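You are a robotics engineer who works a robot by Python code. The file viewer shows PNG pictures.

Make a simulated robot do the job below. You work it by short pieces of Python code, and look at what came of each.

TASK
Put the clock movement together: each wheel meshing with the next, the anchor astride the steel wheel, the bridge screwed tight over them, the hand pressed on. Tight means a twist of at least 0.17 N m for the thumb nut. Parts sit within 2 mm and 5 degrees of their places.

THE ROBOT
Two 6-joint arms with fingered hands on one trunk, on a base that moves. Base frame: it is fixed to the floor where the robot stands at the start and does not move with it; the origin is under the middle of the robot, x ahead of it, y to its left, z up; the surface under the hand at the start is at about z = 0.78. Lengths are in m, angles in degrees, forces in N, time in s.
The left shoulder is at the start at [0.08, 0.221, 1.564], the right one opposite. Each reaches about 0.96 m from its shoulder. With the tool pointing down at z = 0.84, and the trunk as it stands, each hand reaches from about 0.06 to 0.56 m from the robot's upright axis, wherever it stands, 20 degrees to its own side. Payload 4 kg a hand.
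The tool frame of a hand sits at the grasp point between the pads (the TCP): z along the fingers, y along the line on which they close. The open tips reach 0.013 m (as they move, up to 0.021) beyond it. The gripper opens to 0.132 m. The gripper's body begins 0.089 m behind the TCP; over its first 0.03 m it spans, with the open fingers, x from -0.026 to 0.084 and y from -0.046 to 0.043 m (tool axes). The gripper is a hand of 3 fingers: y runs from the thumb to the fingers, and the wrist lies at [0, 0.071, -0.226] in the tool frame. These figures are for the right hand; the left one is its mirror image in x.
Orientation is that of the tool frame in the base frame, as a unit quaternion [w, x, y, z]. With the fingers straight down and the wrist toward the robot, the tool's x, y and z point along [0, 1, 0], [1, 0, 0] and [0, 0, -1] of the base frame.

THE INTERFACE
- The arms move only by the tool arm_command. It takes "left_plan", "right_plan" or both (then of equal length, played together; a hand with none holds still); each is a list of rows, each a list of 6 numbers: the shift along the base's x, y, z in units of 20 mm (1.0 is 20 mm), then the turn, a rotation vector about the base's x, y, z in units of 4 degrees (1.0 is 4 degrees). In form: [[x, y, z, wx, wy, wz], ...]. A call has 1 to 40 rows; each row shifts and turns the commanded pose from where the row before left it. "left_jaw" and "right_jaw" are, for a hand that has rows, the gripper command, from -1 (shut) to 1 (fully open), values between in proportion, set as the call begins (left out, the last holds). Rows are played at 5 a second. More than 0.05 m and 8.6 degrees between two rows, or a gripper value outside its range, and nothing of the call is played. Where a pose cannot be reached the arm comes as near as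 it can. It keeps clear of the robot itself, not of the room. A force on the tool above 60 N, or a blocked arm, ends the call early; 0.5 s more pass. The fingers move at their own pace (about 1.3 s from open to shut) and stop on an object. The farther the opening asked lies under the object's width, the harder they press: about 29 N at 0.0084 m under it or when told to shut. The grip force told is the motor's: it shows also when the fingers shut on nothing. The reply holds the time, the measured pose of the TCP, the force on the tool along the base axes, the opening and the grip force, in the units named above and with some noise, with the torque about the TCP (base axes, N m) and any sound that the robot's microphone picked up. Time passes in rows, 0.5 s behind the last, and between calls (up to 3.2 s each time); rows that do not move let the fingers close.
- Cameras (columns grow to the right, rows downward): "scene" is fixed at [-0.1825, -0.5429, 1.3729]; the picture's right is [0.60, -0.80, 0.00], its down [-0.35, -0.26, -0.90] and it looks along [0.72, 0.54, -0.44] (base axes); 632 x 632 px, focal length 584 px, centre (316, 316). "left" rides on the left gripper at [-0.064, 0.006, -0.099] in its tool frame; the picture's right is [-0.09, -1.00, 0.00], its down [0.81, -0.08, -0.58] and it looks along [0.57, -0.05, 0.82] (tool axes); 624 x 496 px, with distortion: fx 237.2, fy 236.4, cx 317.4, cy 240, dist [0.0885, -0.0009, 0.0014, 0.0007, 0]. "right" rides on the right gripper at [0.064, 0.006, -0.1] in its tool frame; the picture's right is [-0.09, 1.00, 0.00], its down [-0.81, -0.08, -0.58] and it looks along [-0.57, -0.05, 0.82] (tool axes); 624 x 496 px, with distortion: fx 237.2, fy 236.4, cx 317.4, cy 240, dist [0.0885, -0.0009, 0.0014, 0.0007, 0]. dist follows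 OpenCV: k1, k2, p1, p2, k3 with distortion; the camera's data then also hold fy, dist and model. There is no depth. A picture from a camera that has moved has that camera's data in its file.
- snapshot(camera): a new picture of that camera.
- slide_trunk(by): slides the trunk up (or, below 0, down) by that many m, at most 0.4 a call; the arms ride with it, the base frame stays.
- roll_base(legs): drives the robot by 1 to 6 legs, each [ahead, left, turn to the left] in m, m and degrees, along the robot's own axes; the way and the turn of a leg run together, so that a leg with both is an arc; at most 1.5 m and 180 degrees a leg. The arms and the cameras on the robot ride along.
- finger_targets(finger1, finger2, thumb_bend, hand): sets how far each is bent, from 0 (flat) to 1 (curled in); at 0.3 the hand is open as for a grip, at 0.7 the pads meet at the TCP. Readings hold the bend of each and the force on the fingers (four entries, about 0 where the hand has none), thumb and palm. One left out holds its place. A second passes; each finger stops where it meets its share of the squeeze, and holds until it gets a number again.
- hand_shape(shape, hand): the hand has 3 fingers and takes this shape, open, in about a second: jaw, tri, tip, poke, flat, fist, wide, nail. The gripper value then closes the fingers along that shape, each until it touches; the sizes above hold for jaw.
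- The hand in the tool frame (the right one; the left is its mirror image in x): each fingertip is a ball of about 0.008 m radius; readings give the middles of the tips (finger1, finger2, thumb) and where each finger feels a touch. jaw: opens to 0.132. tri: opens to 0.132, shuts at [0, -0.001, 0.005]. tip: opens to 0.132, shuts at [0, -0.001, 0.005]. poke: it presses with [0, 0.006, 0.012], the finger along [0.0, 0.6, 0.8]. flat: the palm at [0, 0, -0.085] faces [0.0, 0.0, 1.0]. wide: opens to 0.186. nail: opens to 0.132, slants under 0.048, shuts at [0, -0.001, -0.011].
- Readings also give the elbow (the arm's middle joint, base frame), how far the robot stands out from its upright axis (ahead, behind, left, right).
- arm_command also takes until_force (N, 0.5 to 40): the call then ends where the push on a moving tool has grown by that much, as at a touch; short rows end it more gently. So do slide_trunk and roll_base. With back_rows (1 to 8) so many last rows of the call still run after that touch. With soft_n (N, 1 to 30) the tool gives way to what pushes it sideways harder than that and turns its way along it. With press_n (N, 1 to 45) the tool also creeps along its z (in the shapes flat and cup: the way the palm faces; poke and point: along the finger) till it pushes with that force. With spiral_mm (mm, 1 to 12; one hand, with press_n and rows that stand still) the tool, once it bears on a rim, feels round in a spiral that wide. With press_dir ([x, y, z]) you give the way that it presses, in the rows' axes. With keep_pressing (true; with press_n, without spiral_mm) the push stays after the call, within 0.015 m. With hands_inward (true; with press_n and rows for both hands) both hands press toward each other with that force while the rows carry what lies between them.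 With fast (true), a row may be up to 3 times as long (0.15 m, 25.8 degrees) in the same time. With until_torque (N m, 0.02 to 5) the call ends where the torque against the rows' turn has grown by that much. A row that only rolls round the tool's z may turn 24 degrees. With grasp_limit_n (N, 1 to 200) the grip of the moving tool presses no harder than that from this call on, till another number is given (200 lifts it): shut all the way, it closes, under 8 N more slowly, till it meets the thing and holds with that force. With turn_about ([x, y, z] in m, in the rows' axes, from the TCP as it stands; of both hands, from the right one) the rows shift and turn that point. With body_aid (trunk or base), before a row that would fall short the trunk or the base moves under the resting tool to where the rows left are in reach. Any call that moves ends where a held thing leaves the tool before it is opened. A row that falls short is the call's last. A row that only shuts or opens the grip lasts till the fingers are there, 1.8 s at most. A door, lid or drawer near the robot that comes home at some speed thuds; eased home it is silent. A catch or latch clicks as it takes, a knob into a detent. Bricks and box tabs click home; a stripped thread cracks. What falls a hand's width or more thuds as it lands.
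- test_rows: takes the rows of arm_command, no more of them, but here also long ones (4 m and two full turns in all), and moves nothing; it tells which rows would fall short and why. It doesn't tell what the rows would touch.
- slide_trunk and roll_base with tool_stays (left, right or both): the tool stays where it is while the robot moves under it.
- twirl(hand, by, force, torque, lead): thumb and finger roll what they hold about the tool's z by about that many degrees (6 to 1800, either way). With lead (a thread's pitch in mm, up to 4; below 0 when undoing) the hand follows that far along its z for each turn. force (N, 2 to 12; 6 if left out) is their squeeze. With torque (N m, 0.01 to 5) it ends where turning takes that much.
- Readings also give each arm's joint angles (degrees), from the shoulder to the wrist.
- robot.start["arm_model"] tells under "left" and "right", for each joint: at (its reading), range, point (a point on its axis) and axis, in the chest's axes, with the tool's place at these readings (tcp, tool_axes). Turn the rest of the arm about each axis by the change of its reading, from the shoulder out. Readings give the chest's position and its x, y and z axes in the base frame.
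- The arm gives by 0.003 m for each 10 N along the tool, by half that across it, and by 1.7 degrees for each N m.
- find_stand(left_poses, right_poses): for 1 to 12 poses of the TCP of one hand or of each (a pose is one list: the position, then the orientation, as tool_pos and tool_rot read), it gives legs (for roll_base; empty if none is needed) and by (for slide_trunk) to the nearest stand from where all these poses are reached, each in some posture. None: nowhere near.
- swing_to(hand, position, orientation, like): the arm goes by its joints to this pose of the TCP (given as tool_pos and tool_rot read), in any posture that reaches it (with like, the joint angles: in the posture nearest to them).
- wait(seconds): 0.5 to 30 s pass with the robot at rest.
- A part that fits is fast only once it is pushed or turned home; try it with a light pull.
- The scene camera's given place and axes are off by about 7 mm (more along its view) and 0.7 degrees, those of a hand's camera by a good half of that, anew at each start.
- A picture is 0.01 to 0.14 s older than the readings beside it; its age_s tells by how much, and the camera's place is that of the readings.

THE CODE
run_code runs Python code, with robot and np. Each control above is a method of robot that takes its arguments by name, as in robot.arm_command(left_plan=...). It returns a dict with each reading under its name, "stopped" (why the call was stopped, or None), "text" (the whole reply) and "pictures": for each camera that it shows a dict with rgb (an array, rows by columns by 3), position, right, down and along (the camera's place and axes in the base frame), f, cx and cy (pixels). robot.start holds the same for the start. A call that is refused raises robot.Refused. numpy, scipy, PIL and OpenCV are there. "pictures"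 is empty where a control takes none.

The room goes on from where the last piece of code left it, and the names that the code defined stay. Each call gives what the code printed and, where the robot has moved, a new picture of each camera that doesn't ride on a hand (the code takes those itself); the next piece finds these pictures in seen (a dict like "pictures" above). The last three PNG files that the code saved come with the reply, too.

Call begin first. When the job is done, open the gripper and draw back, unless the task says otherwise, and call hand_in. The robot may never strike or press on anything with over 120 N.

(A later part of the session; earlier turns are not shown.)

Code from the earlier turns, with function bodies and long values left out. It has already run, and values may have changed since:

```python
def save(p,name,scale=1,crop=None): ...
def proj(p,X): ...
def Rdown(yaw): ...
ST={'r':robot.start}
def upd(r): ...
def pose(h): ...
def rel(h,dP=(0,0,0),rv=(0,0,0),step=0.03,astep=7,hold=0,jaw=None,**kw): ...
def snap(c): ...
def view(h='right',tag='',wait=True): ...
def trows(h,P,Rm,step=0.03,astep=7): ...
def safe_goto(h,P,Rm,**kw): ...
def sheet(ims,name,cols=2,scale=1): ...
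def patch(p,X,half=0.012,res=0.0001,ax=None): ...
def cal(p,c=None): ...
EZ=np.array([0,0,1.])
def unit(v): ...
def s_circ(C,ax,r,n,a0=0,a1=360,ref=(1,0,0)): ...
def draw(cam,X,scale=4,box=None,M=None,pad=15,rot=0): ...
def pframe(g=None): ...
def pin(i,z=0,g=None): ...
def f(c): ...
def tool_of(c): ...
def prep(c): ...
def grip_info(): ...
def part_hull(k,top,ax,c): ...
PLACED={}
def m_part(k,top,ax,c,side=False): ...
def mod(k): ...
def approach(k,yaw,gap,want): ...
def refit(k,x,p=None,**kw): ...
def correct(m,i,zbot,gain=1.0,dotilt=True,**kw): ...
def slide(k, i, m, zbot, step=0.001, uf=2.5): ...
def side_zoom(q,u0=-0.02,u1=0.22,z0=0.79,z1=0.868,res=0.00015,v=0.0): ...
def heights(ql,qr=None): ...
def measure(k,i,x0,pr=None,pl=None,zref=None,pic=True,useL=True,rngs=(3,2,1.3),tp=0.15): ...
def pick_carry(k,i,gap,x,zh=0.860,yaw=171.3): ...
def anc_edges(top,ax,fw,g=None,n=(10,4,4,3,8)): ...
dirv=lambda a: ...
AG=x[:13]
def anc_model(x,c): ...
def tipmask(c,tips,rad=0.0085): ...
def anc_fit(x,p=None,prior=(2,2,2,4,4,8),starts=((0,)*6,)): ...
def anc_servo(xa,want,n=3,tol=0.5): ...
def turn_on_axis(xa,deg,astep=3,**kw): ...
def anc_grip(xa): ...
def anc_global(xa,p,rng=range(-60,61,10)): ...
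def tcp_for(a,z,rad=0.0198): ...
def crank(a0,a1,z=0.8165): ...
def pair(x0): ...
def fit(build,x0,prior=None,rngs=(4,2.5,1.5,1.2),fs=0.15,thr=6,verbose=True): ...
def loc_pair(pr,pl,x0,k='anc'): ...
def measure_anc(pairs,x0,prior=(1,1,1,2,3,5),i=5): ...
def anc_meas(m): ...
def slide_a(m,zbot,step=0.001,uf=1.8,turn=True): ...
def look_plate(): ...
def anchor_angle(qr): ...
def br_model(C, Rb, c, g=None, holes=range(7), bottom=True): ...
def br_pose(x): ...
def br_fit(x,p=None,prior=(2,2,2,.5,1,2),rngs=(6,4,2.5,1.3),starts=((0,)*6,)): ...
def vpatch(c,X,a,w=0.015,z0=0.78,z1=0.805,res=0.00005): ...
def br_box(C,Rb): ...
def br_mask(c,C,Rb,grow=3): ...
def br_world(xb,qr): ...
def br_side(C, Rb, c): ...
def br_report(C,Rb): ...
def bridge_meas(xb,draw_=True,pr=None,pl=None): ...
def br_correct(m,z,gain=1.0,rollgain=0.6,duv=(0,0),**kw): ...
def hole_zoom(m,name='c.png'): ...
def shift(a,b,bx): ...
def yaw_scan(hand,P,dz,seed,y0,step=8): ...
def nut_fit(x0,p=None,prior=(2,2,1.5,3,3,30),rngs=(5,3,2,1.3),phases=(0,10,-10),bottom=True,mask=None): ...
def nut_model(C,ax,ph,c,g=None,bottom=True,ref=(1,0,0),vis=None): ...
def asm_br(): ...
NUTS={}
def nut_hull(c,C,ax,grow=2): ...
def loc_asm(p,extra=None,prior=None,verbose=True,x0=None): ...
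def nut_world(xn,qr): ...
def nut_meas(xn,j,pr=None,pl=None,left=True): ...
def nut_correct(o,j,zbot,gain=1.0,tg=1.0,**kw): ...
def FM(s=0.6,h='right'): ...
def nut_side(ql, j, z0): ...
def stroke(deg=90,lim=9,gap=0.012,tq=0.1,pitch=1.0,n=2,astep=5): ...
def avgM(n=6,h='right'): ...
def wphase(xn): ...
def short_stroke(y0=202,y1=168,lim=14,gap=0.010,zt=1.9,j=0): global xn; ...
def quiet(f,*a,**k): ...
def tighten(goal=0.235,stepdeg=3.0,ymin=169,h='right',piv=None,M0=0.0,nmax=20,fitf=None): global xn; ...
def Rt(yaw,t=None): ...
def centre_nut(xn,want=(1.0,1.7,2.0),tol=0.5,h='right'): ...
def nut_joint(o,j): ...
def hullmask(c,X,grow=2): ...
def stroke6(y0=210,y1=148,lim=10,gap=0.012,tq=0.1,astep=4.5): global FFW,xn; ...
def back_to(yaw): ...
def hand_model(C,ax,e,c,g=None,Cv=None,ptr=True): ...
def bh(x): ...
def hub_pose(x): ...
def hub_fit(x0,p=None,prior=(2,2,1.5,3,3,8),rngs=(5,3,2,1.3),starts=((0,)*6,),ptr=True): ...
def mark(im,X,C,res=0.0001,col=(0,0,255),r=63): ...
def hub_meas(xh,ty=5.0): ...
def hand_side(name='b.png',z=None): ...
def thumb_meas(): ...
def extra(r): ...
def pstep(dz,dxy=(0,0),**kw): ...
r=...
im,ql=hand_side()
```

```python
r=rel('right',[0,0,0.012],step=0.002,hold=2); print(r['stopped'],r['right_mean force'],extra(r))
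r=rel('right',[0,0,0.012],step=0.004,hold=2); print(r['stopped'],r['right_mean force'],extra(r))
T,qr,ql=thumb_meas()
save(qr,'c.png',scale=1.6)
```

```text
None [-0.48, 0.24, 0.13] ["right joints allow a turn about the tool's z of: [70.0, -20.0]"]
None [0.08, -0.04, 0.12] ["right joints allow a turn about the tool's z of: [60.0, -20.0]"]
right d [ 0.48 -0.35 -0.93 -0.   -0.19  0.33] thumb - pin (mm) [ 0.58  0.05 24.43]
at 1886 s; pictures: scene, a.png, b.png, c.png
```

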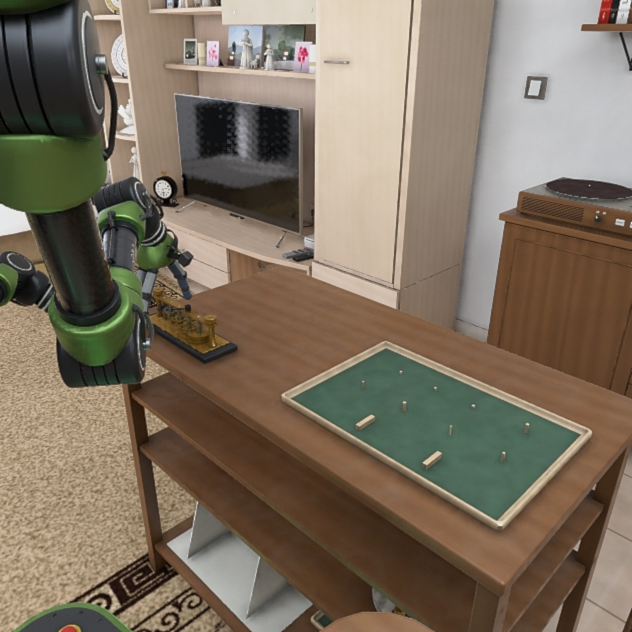

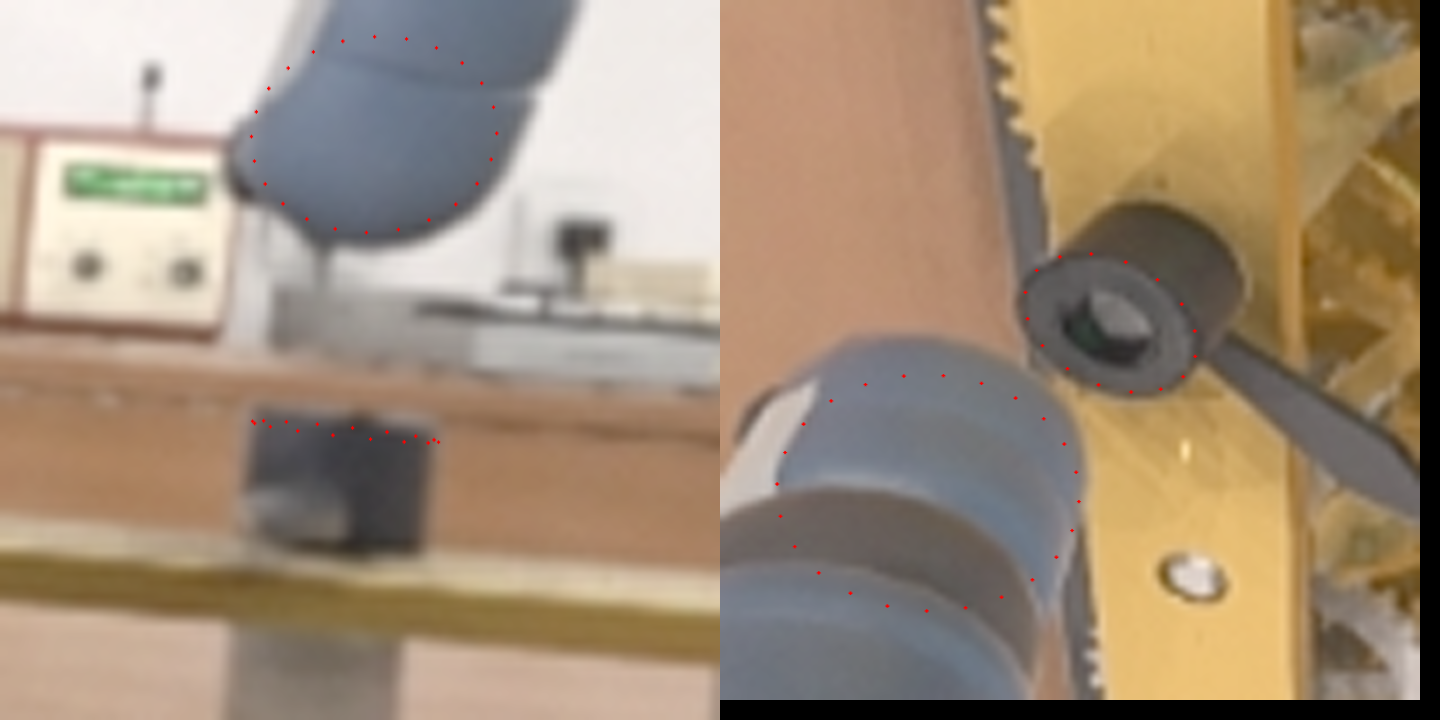

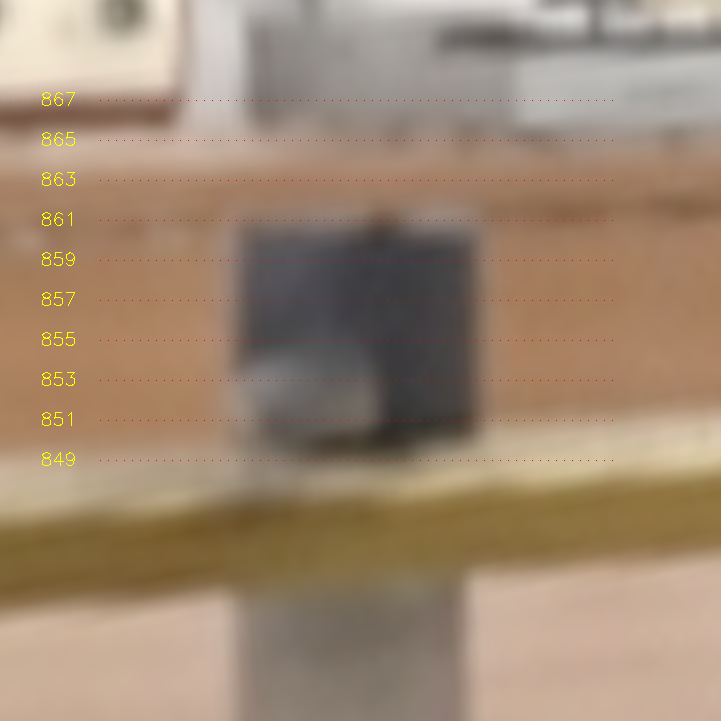

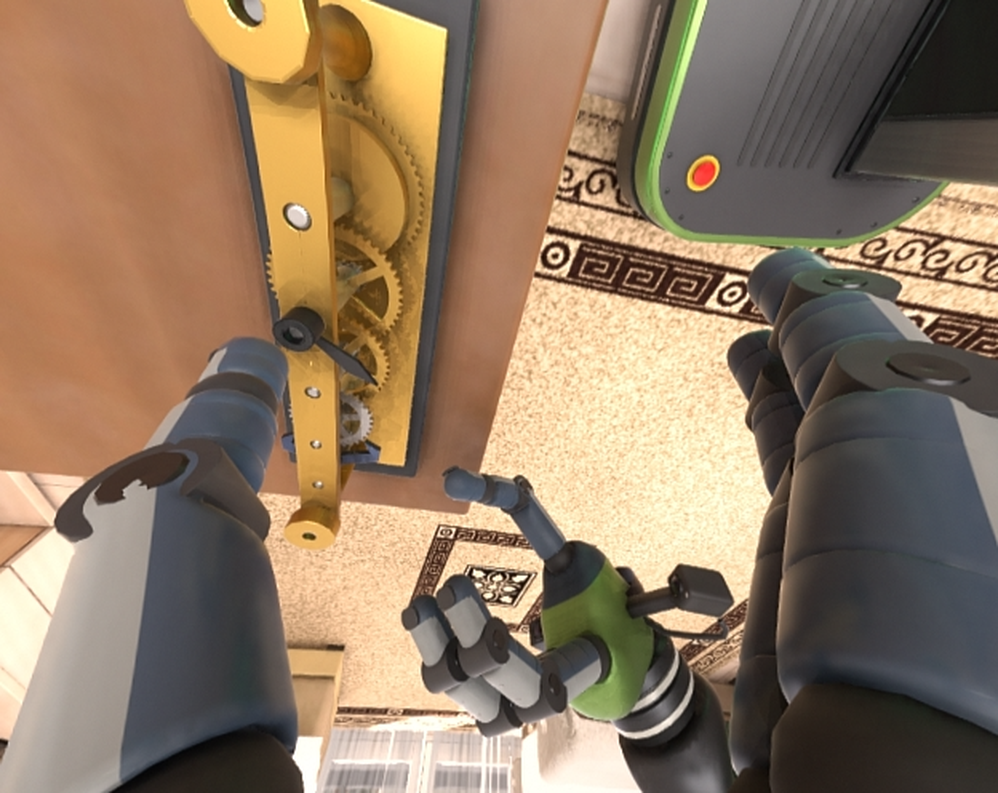

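```python
for i in range(7): print(i,pin(i,0.849))
print(PLACED,NUTS)
q=dict(ql,rgb=(255*(ql['rgb']/255.)**0.7).astype(np.uint8))
im=np.rot90(q['rgb'],-1).copy()
save(im,'a.png',scale=5,crop=(225,305,496,470))
```

```text
0 [0.5373 0.2512 0.849 ]
1 [0.544  0.2952 0.849 ]
2 [0.5496 0.3318 0.849 ]
3 [0.5547 0.3654 0.849 ]
4 [0.5594 0.396  0.849 ]
5 [0.5638 0.4247 0.849 ]
6 [0.5674 0.4489 0.849 ]
{'bar': 1, 'w2': 2, 'w3': 3, 'esc': 4, 'anc': 5} {0: 0.8612, 6: 0.8612}
at 1886 s; pictures: a.png
```

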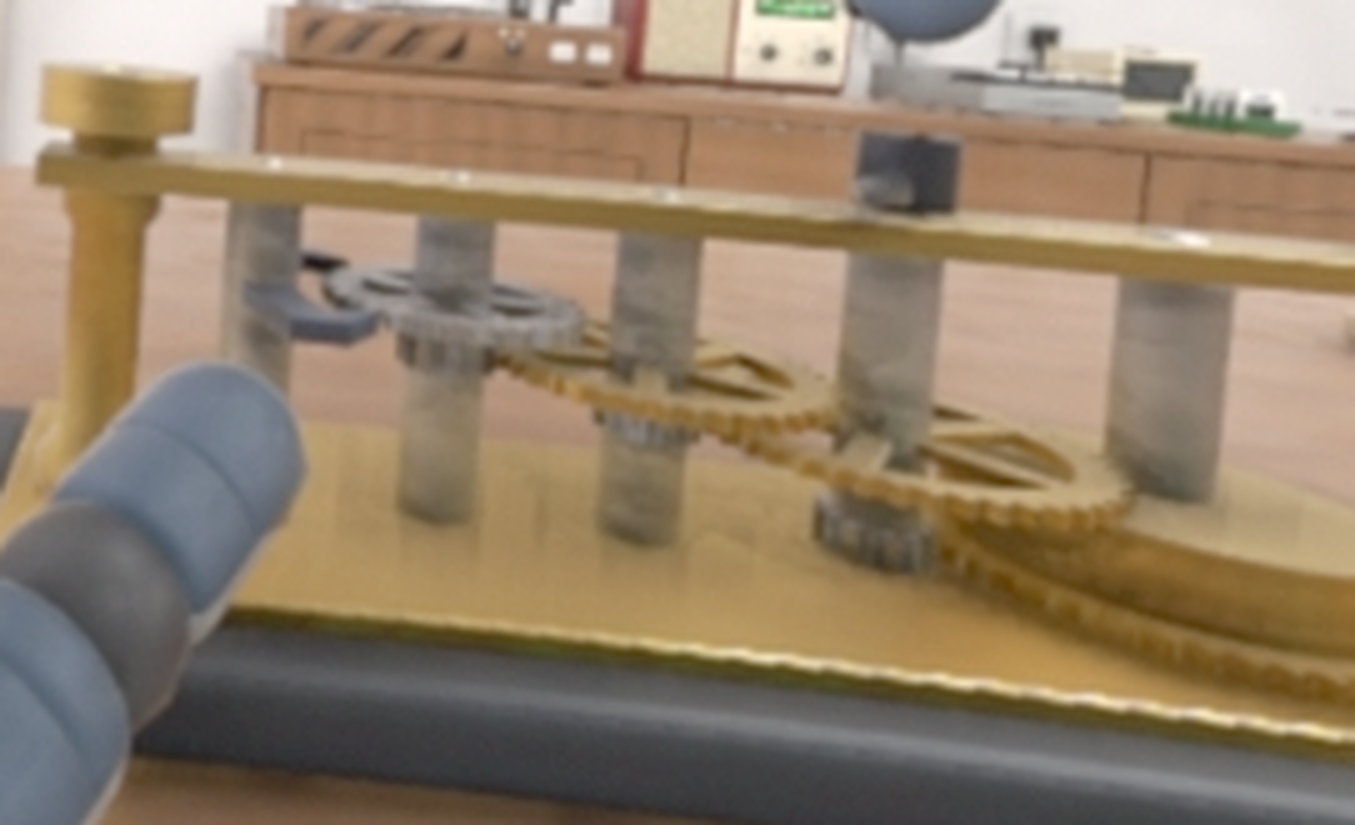

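```python
r=rel('right',[0,0,0.03],step=0.015,hold=1); print(r['stopped'])
Pl,Rl=pose('left')
print(trows('left',Pl+[-0.06,0.06,0.03],Rl))
r=safe_goto('left',Pl+[-0.06,0.06,0.03],Rl,step=0.015,hold=1); print(r and r['stopped'], pose('left')[0])
Pr,Rr=pose('right'); print(Pr)
c=cal(view('right')); print('cam',c['position'])
for yaw in (170,180,190):
    for dy in (0.10,0.13,0.16):
        print(yaw,dy,trows('right',Pr+[0.02,dy,0],Rdown(yaw))[:150])
```

```text
None
every row is in reach
left fingertips at the last pose, as now bent (base frame): [[0.428, 0.495, 0.927], [0.444, 0.513, 0.927], [0.435, 0.505, 0.86]]
None [0.4322 0.508  0.8937]
[0.4766 0.3188 0.9179]
cam [0.4808 0.2625 1.0114]
170 0.1 every row is in reach
right fingertips at the last pose, as now bent (base frame): [[0.421, 0.42, 0.914], [0.426, 0.443, 0.914], [0.57, 0.406, 0.915]]
170 0.13 every row is in reach
right fingertips at the last pose, as now bent (base frame): [[0.421, 0.45, 0.914], [0.426, 0.473, 0.914], [0.57, 0.436, 0.915]]
170 0.16 every row is in reach
right fingertips at the last pose, as now bent (base frame): [[0.421, 0.48, 0.914], [0.425, 0.504, 0.914], [0.57, 0.466, 0.915]]
180 0.1 every row is in reach
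right fingertips at the last pose, as now bent (base frame): [[0.422, 0.407, 0.914], [0.422, 0.431, 0.914], [0.571, 0.419, 0.915
180 0.13 every row is in reach
right fingertips at the last pose, as now bent (base frame): [[0.422, 0.437, 0.914], [0.422, 0.461, 0.914], [0.571, 0.449, 0.915
180 0.16 every row is in reach
right fingertips at the last pose, as now bent (base frame): [[0.422, 0.467, 0.914], [0.422, 0.491, 0.914], [0.571, 0.479, 0.915
190 0.1 every row is in reach
right fingertips at the last pose, as now bent (base frame): [[0.426, 0.394, 0.914], [0.421, 0.418, 0.914], [0.57, 0.432, 0.915]
190 0.13 every row is in reach
right fingertips at the last pose, as now bent (base frame): [[0.426, 0.424, 0.914], [0.421, 0.448, 0.914], [0.57, 0.462, 0.915]
190 0.16 every row is in reach
right fingertips at the last pose, as now bent (base frame): [[0.425, 0.454, 0.914], [0.421, 0.478, 0.914], [0.57, 0.492, 0.915]
at 1889 s; pictures: scene
```

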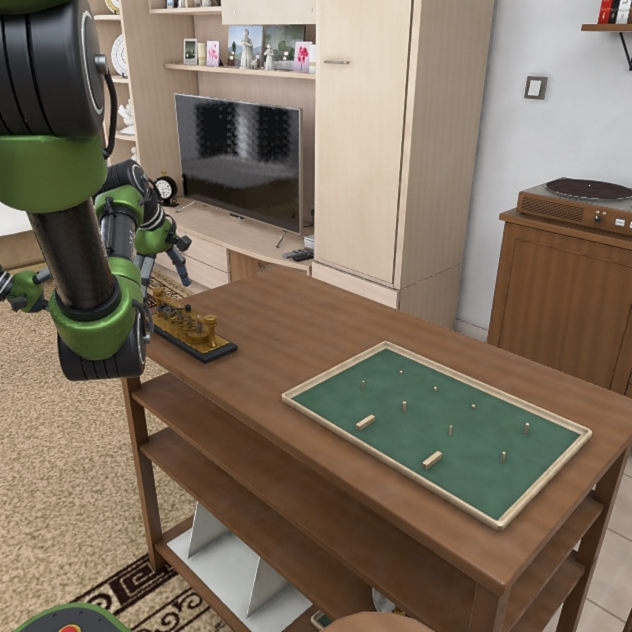

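```python
r=safe_goto('right',[0.570,0.432,0.905],Rdown(171.3),step=0.02,hold=2,until_force=4); print(r and r['stopped'],pose('right')[0])
pr=view('right'); c=prep(cal(pr))
ex=hullmask(c,np.r_[s_circ(pin(2,0.861),EZ,0.007,16)[0],s_circ(pin(2,0.849),EZ,0.007,16)[0],[pin(2,0.853)+0.037*dirv(137)]])
qr=loc_asm(pr,ex,verbose=True)
save(pr,'c.png',scale=1.6)
x=anchor_angle(qr)
O,U,V=pframe()
q=dict(qr,rgb=(255*(qr['rgb']/255.)**0.8).astype(np.uint8))
im=patch(q,(pin(4,0.827)+pin(5,0.827))/2,0.036,0.00008,ax=(-V,-U))
save(im,'a.png')
print(AG)
```

```text
None [0.5693 0.4319 0.9061]
  fit: n 129 of 312 med px 0.19 inl 0.81
   right d [-0.84 -2.06  0.48  0.05 -0.16  0.19] sd [0.07 0.09 0.15 0.07 0.04 0.05]
  fit: n 56 of 58 med px 0.28 inl 0.64
anchor angle [-0.4  -0.2   0.26]
[-1.7222  8.5353  3.0905 23.8867 10.8902 24.332  16.058  16.1675  8.6147 20.0174  4.6304  6.241  12.0119]
at 1897 s; pictures: scene, c.png, a.png
```

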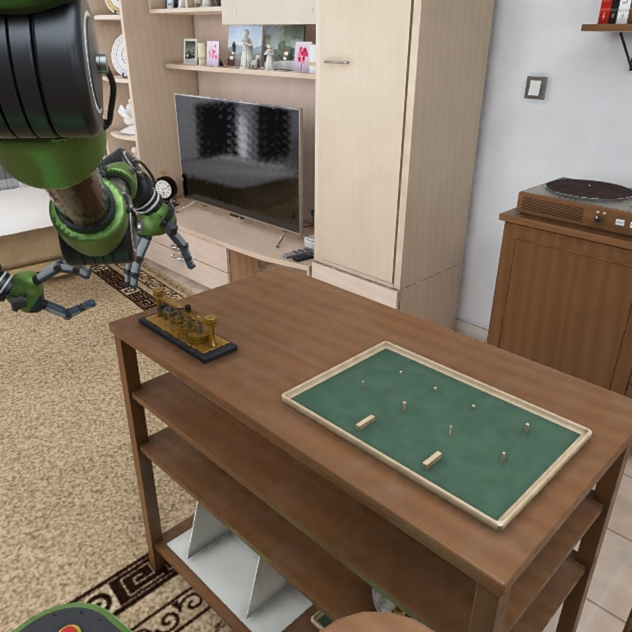

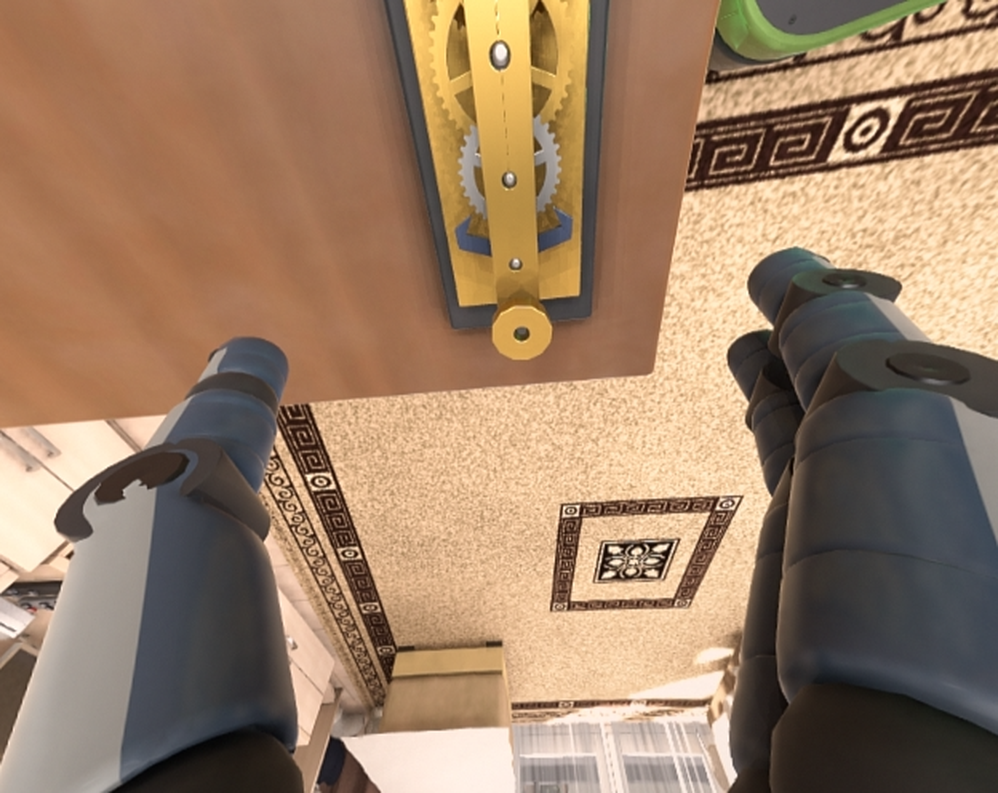

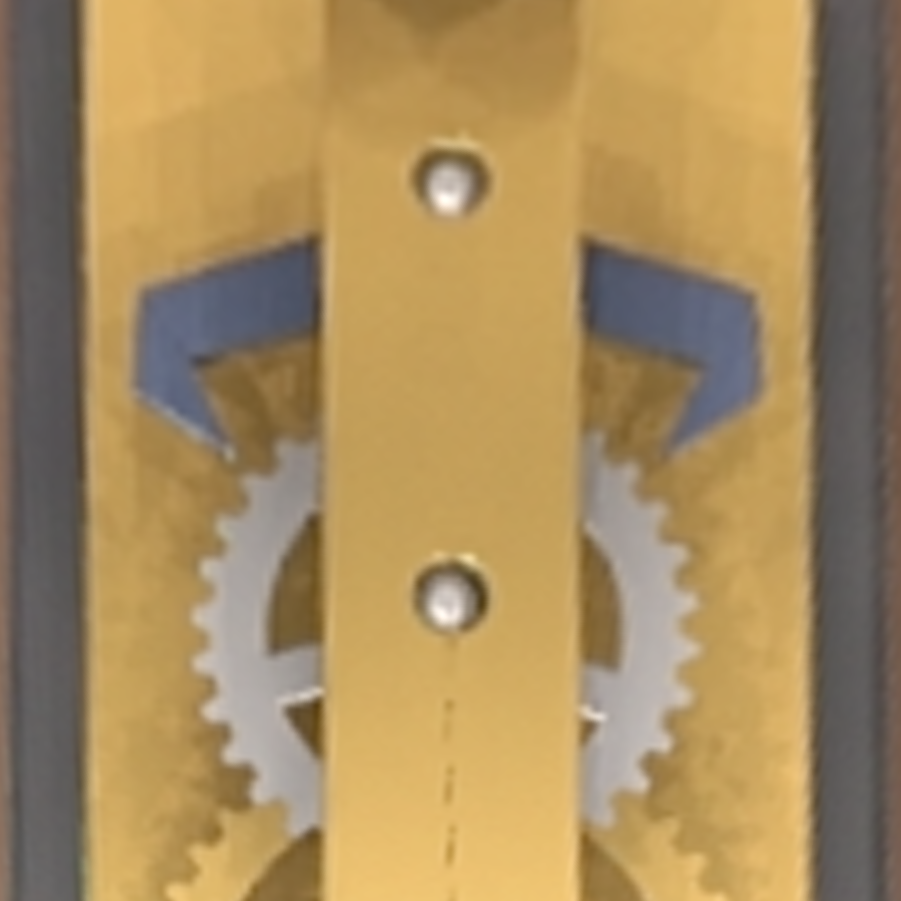

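```python
r=safe_goto('right',[0.535,0.275,0.925],Rdown(171.3),step=0.025,hold=2,until_force=4); print(r and r['stopped'],pose('right')[0])
pr=view('right'); c=prep(cal(pr))
qr=loc_asm(pr,hullmask(c,np.r_[s_circ(pin(2,0.861),EZ,0.007,16)[0],s_circ(pin(2,0.849),EZ,0.007,16)[0],[pin(2,0.853)+0.037*dirv(137)]]),verbose=True)
save(pr,'a.png',scale=3,crop=(160,0,460,330))
pl=view('left'); save(np.rot90(pl['rgb'],-1).copy(),'b.png',scale=4,crop=(220,290,496,470))
```

```text
None [0.5354 0.2755 0.9241]
  fit: n 224 of 312 med px 0.14 inl 0.95
   right d [ 0.66 -1.42 -0.4   0.03 -0.16  0.11] sd [0.08 0.11 0.14 0.05 0.04 0.02]
at 1906 s; pictures: scene, a.png, b.png
```

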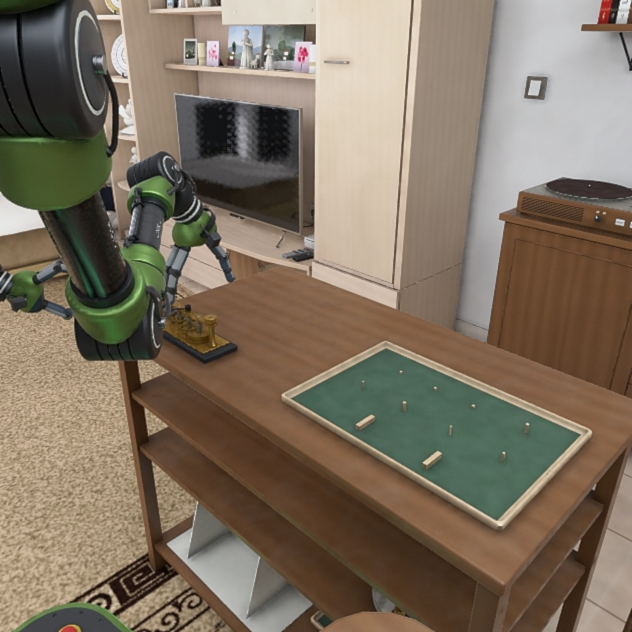

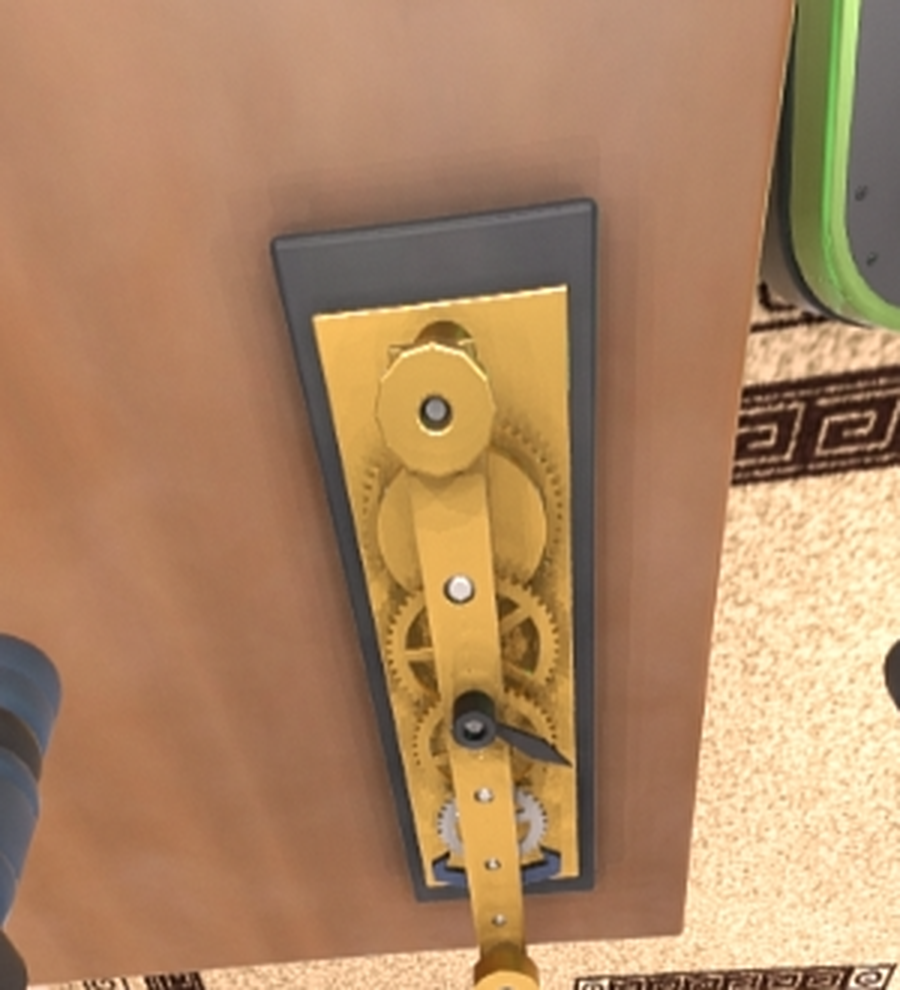

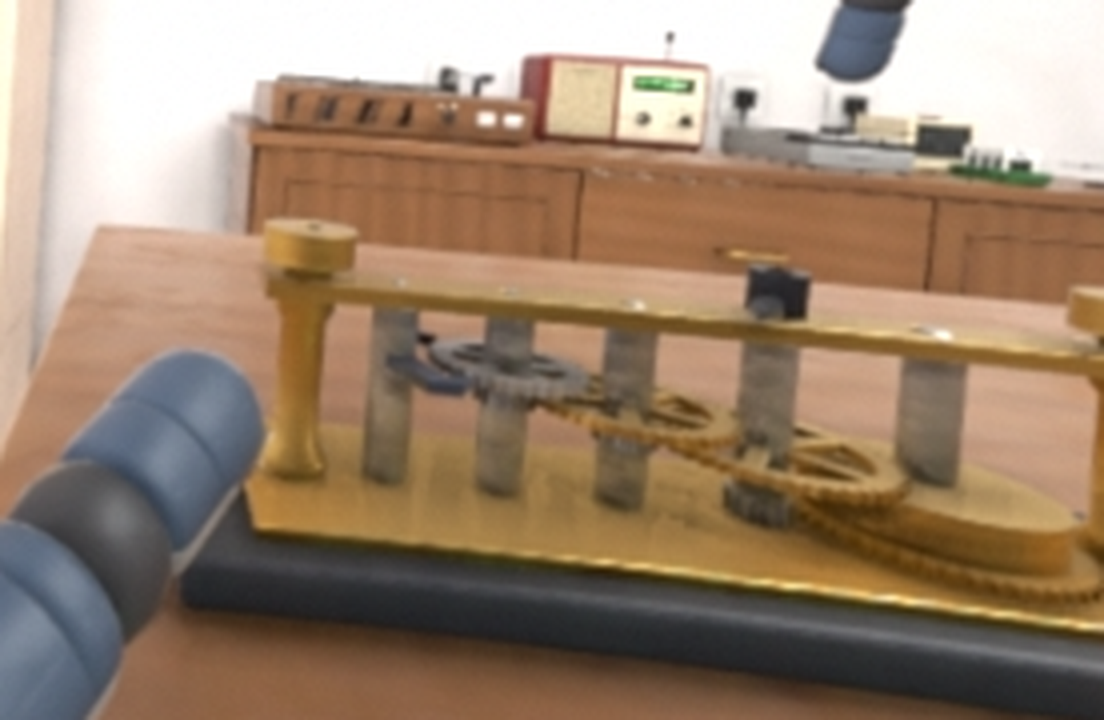

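```python
Pr,Rr=pose('right')
r=safe_goto('right',Pr+[0,0,0.06],Rr,step=0.025,hold=1,until_force=5); print(r and r['stopped'],pose('right')[0])
Pr,Rr=pose('right')
r=safe_goto('right',Pr+[-0.06,-0.20,0.02],Rdown(140),step=0.025,hold=1); print(r and r['stopped'],pose('right')[0])
Pl,Rl=pose('left')
r=safe_goto('left',Pl+[-0.02,0.02,0.08],Rl,step=0.02,hold=6,jaw=1.0); print(r and r['stopped'],pose('left')[0])
r=upd(robot.wait(seconds=3.0)); print(r['text'])
s=snap('scene'); save(s,'a.png',scale=6,crop=(120,265,260,375))
pl=view('left'); save(np.rot90(pl['rgb'],-1).copy(),'b.png',scale=1.6)
```

```text
None [0.5359 0.2753 0.9851]
None [0.4755 0.0756 1.0045]
None [0.4122 0.5288 0.973 ]
time: 1916.3
left_tool_pos: [0.4122, 0.5288, 0.9729]
left_tool_rot: [0.644, 0.648, 0.288, 0.288]
left_wrist_force: [-0.6, 0.6, -0.4]
left_mean force: [0.02, -0.12, 0.01]
left_moment: [-0.02, 0.01, 0.02]
left_finger_gap: 0.1313
left_grasp_force: 0.1
left_shape: jaw
left_bend: [0.3, 0.3, 0.25]
left_finger forces: [0.0, 0.0, 0.1, 0.0, 0.0, 0.0]
left_fingertips: [[-0.0119, 0.0739, 0.0048], [0.0123, 0.074, 0.0051], [0.0002, -0.0753, 0.0045]]
left_joint angles: [59.4, -8.7, 0.0, 114.6, 53.0, -109.1, -84.2]
left_elbow: [0.0688, 0.4008, 0.9815]
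right_tool_pos: [0.4756, 0.0757, 1.0045]
right_tool_rot: [-0.001, -0.425, 0.905, -0.002]
right_wrist_force: [-0.6, -0.4, -0.2]
right_mean force: [-0.06, 0.02, -0.08]
right_moment: [0.02, 0.01, 0.01]
right_finger_gap: 0.1319
right_grasp_force: 0.0
right_shape: jaw
right_bend: [0.3, 0.3, 0.3]
right_finger forces: [0.0, 0.1, 0.0, 0.0, 0.1, 0.0]
right_fingertips: [[0.0116, 0.074, 0.0047], [-0.0118, 0.0735, 0.0056], [-0.0003, -0.0751, 0.004]]
right_joint angles: [-25.6, 13.1, 0.0, 125.4, -40.4, -113.3, -140.1]
right_elbow: [0.1872, 0.0317, 0.9994]
trunk travel left (down, up): [-0.608, 0.232]
robot x, y, heading: [0.0047, 0.1965, -0.1]
stands out: [0.548, 0.29, 0.548, 0.338]
chest position: [0.0013, 0.1769, 1.358]
chest axes: [[1.0, -0.0003, -0.0016], [0.0003, 0.9999, 0.015], [0.0016, -0.015, 0.9999]]
at 1917 s; pictures: scene, a.png, b.png
```

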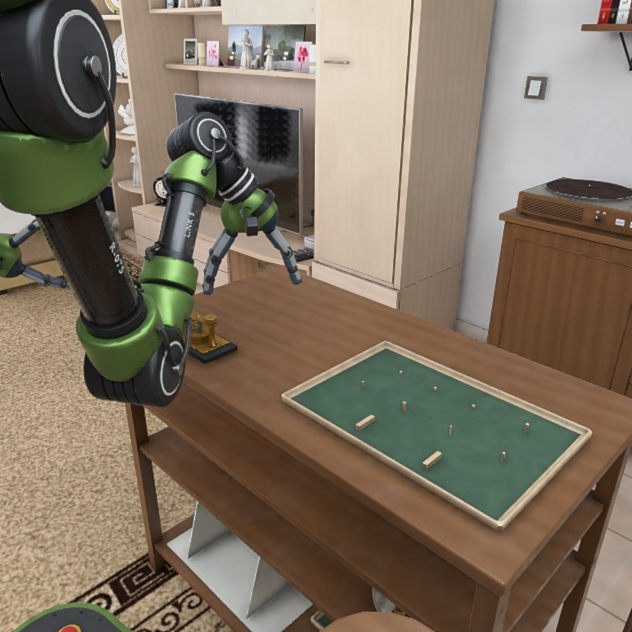

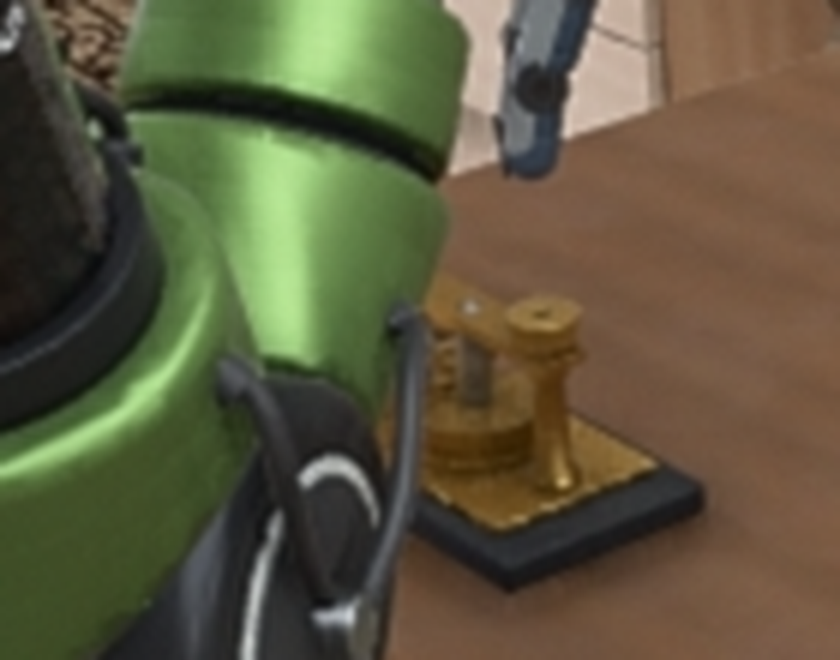

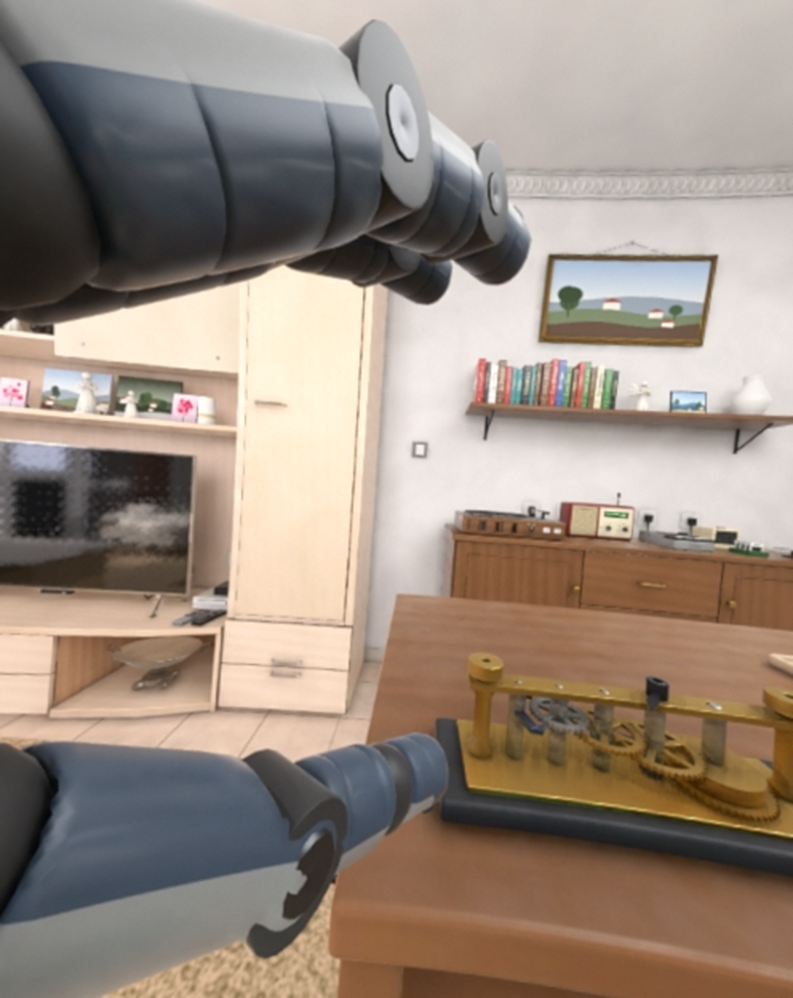

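Request:
hand_in()

```text
Handed in.
```

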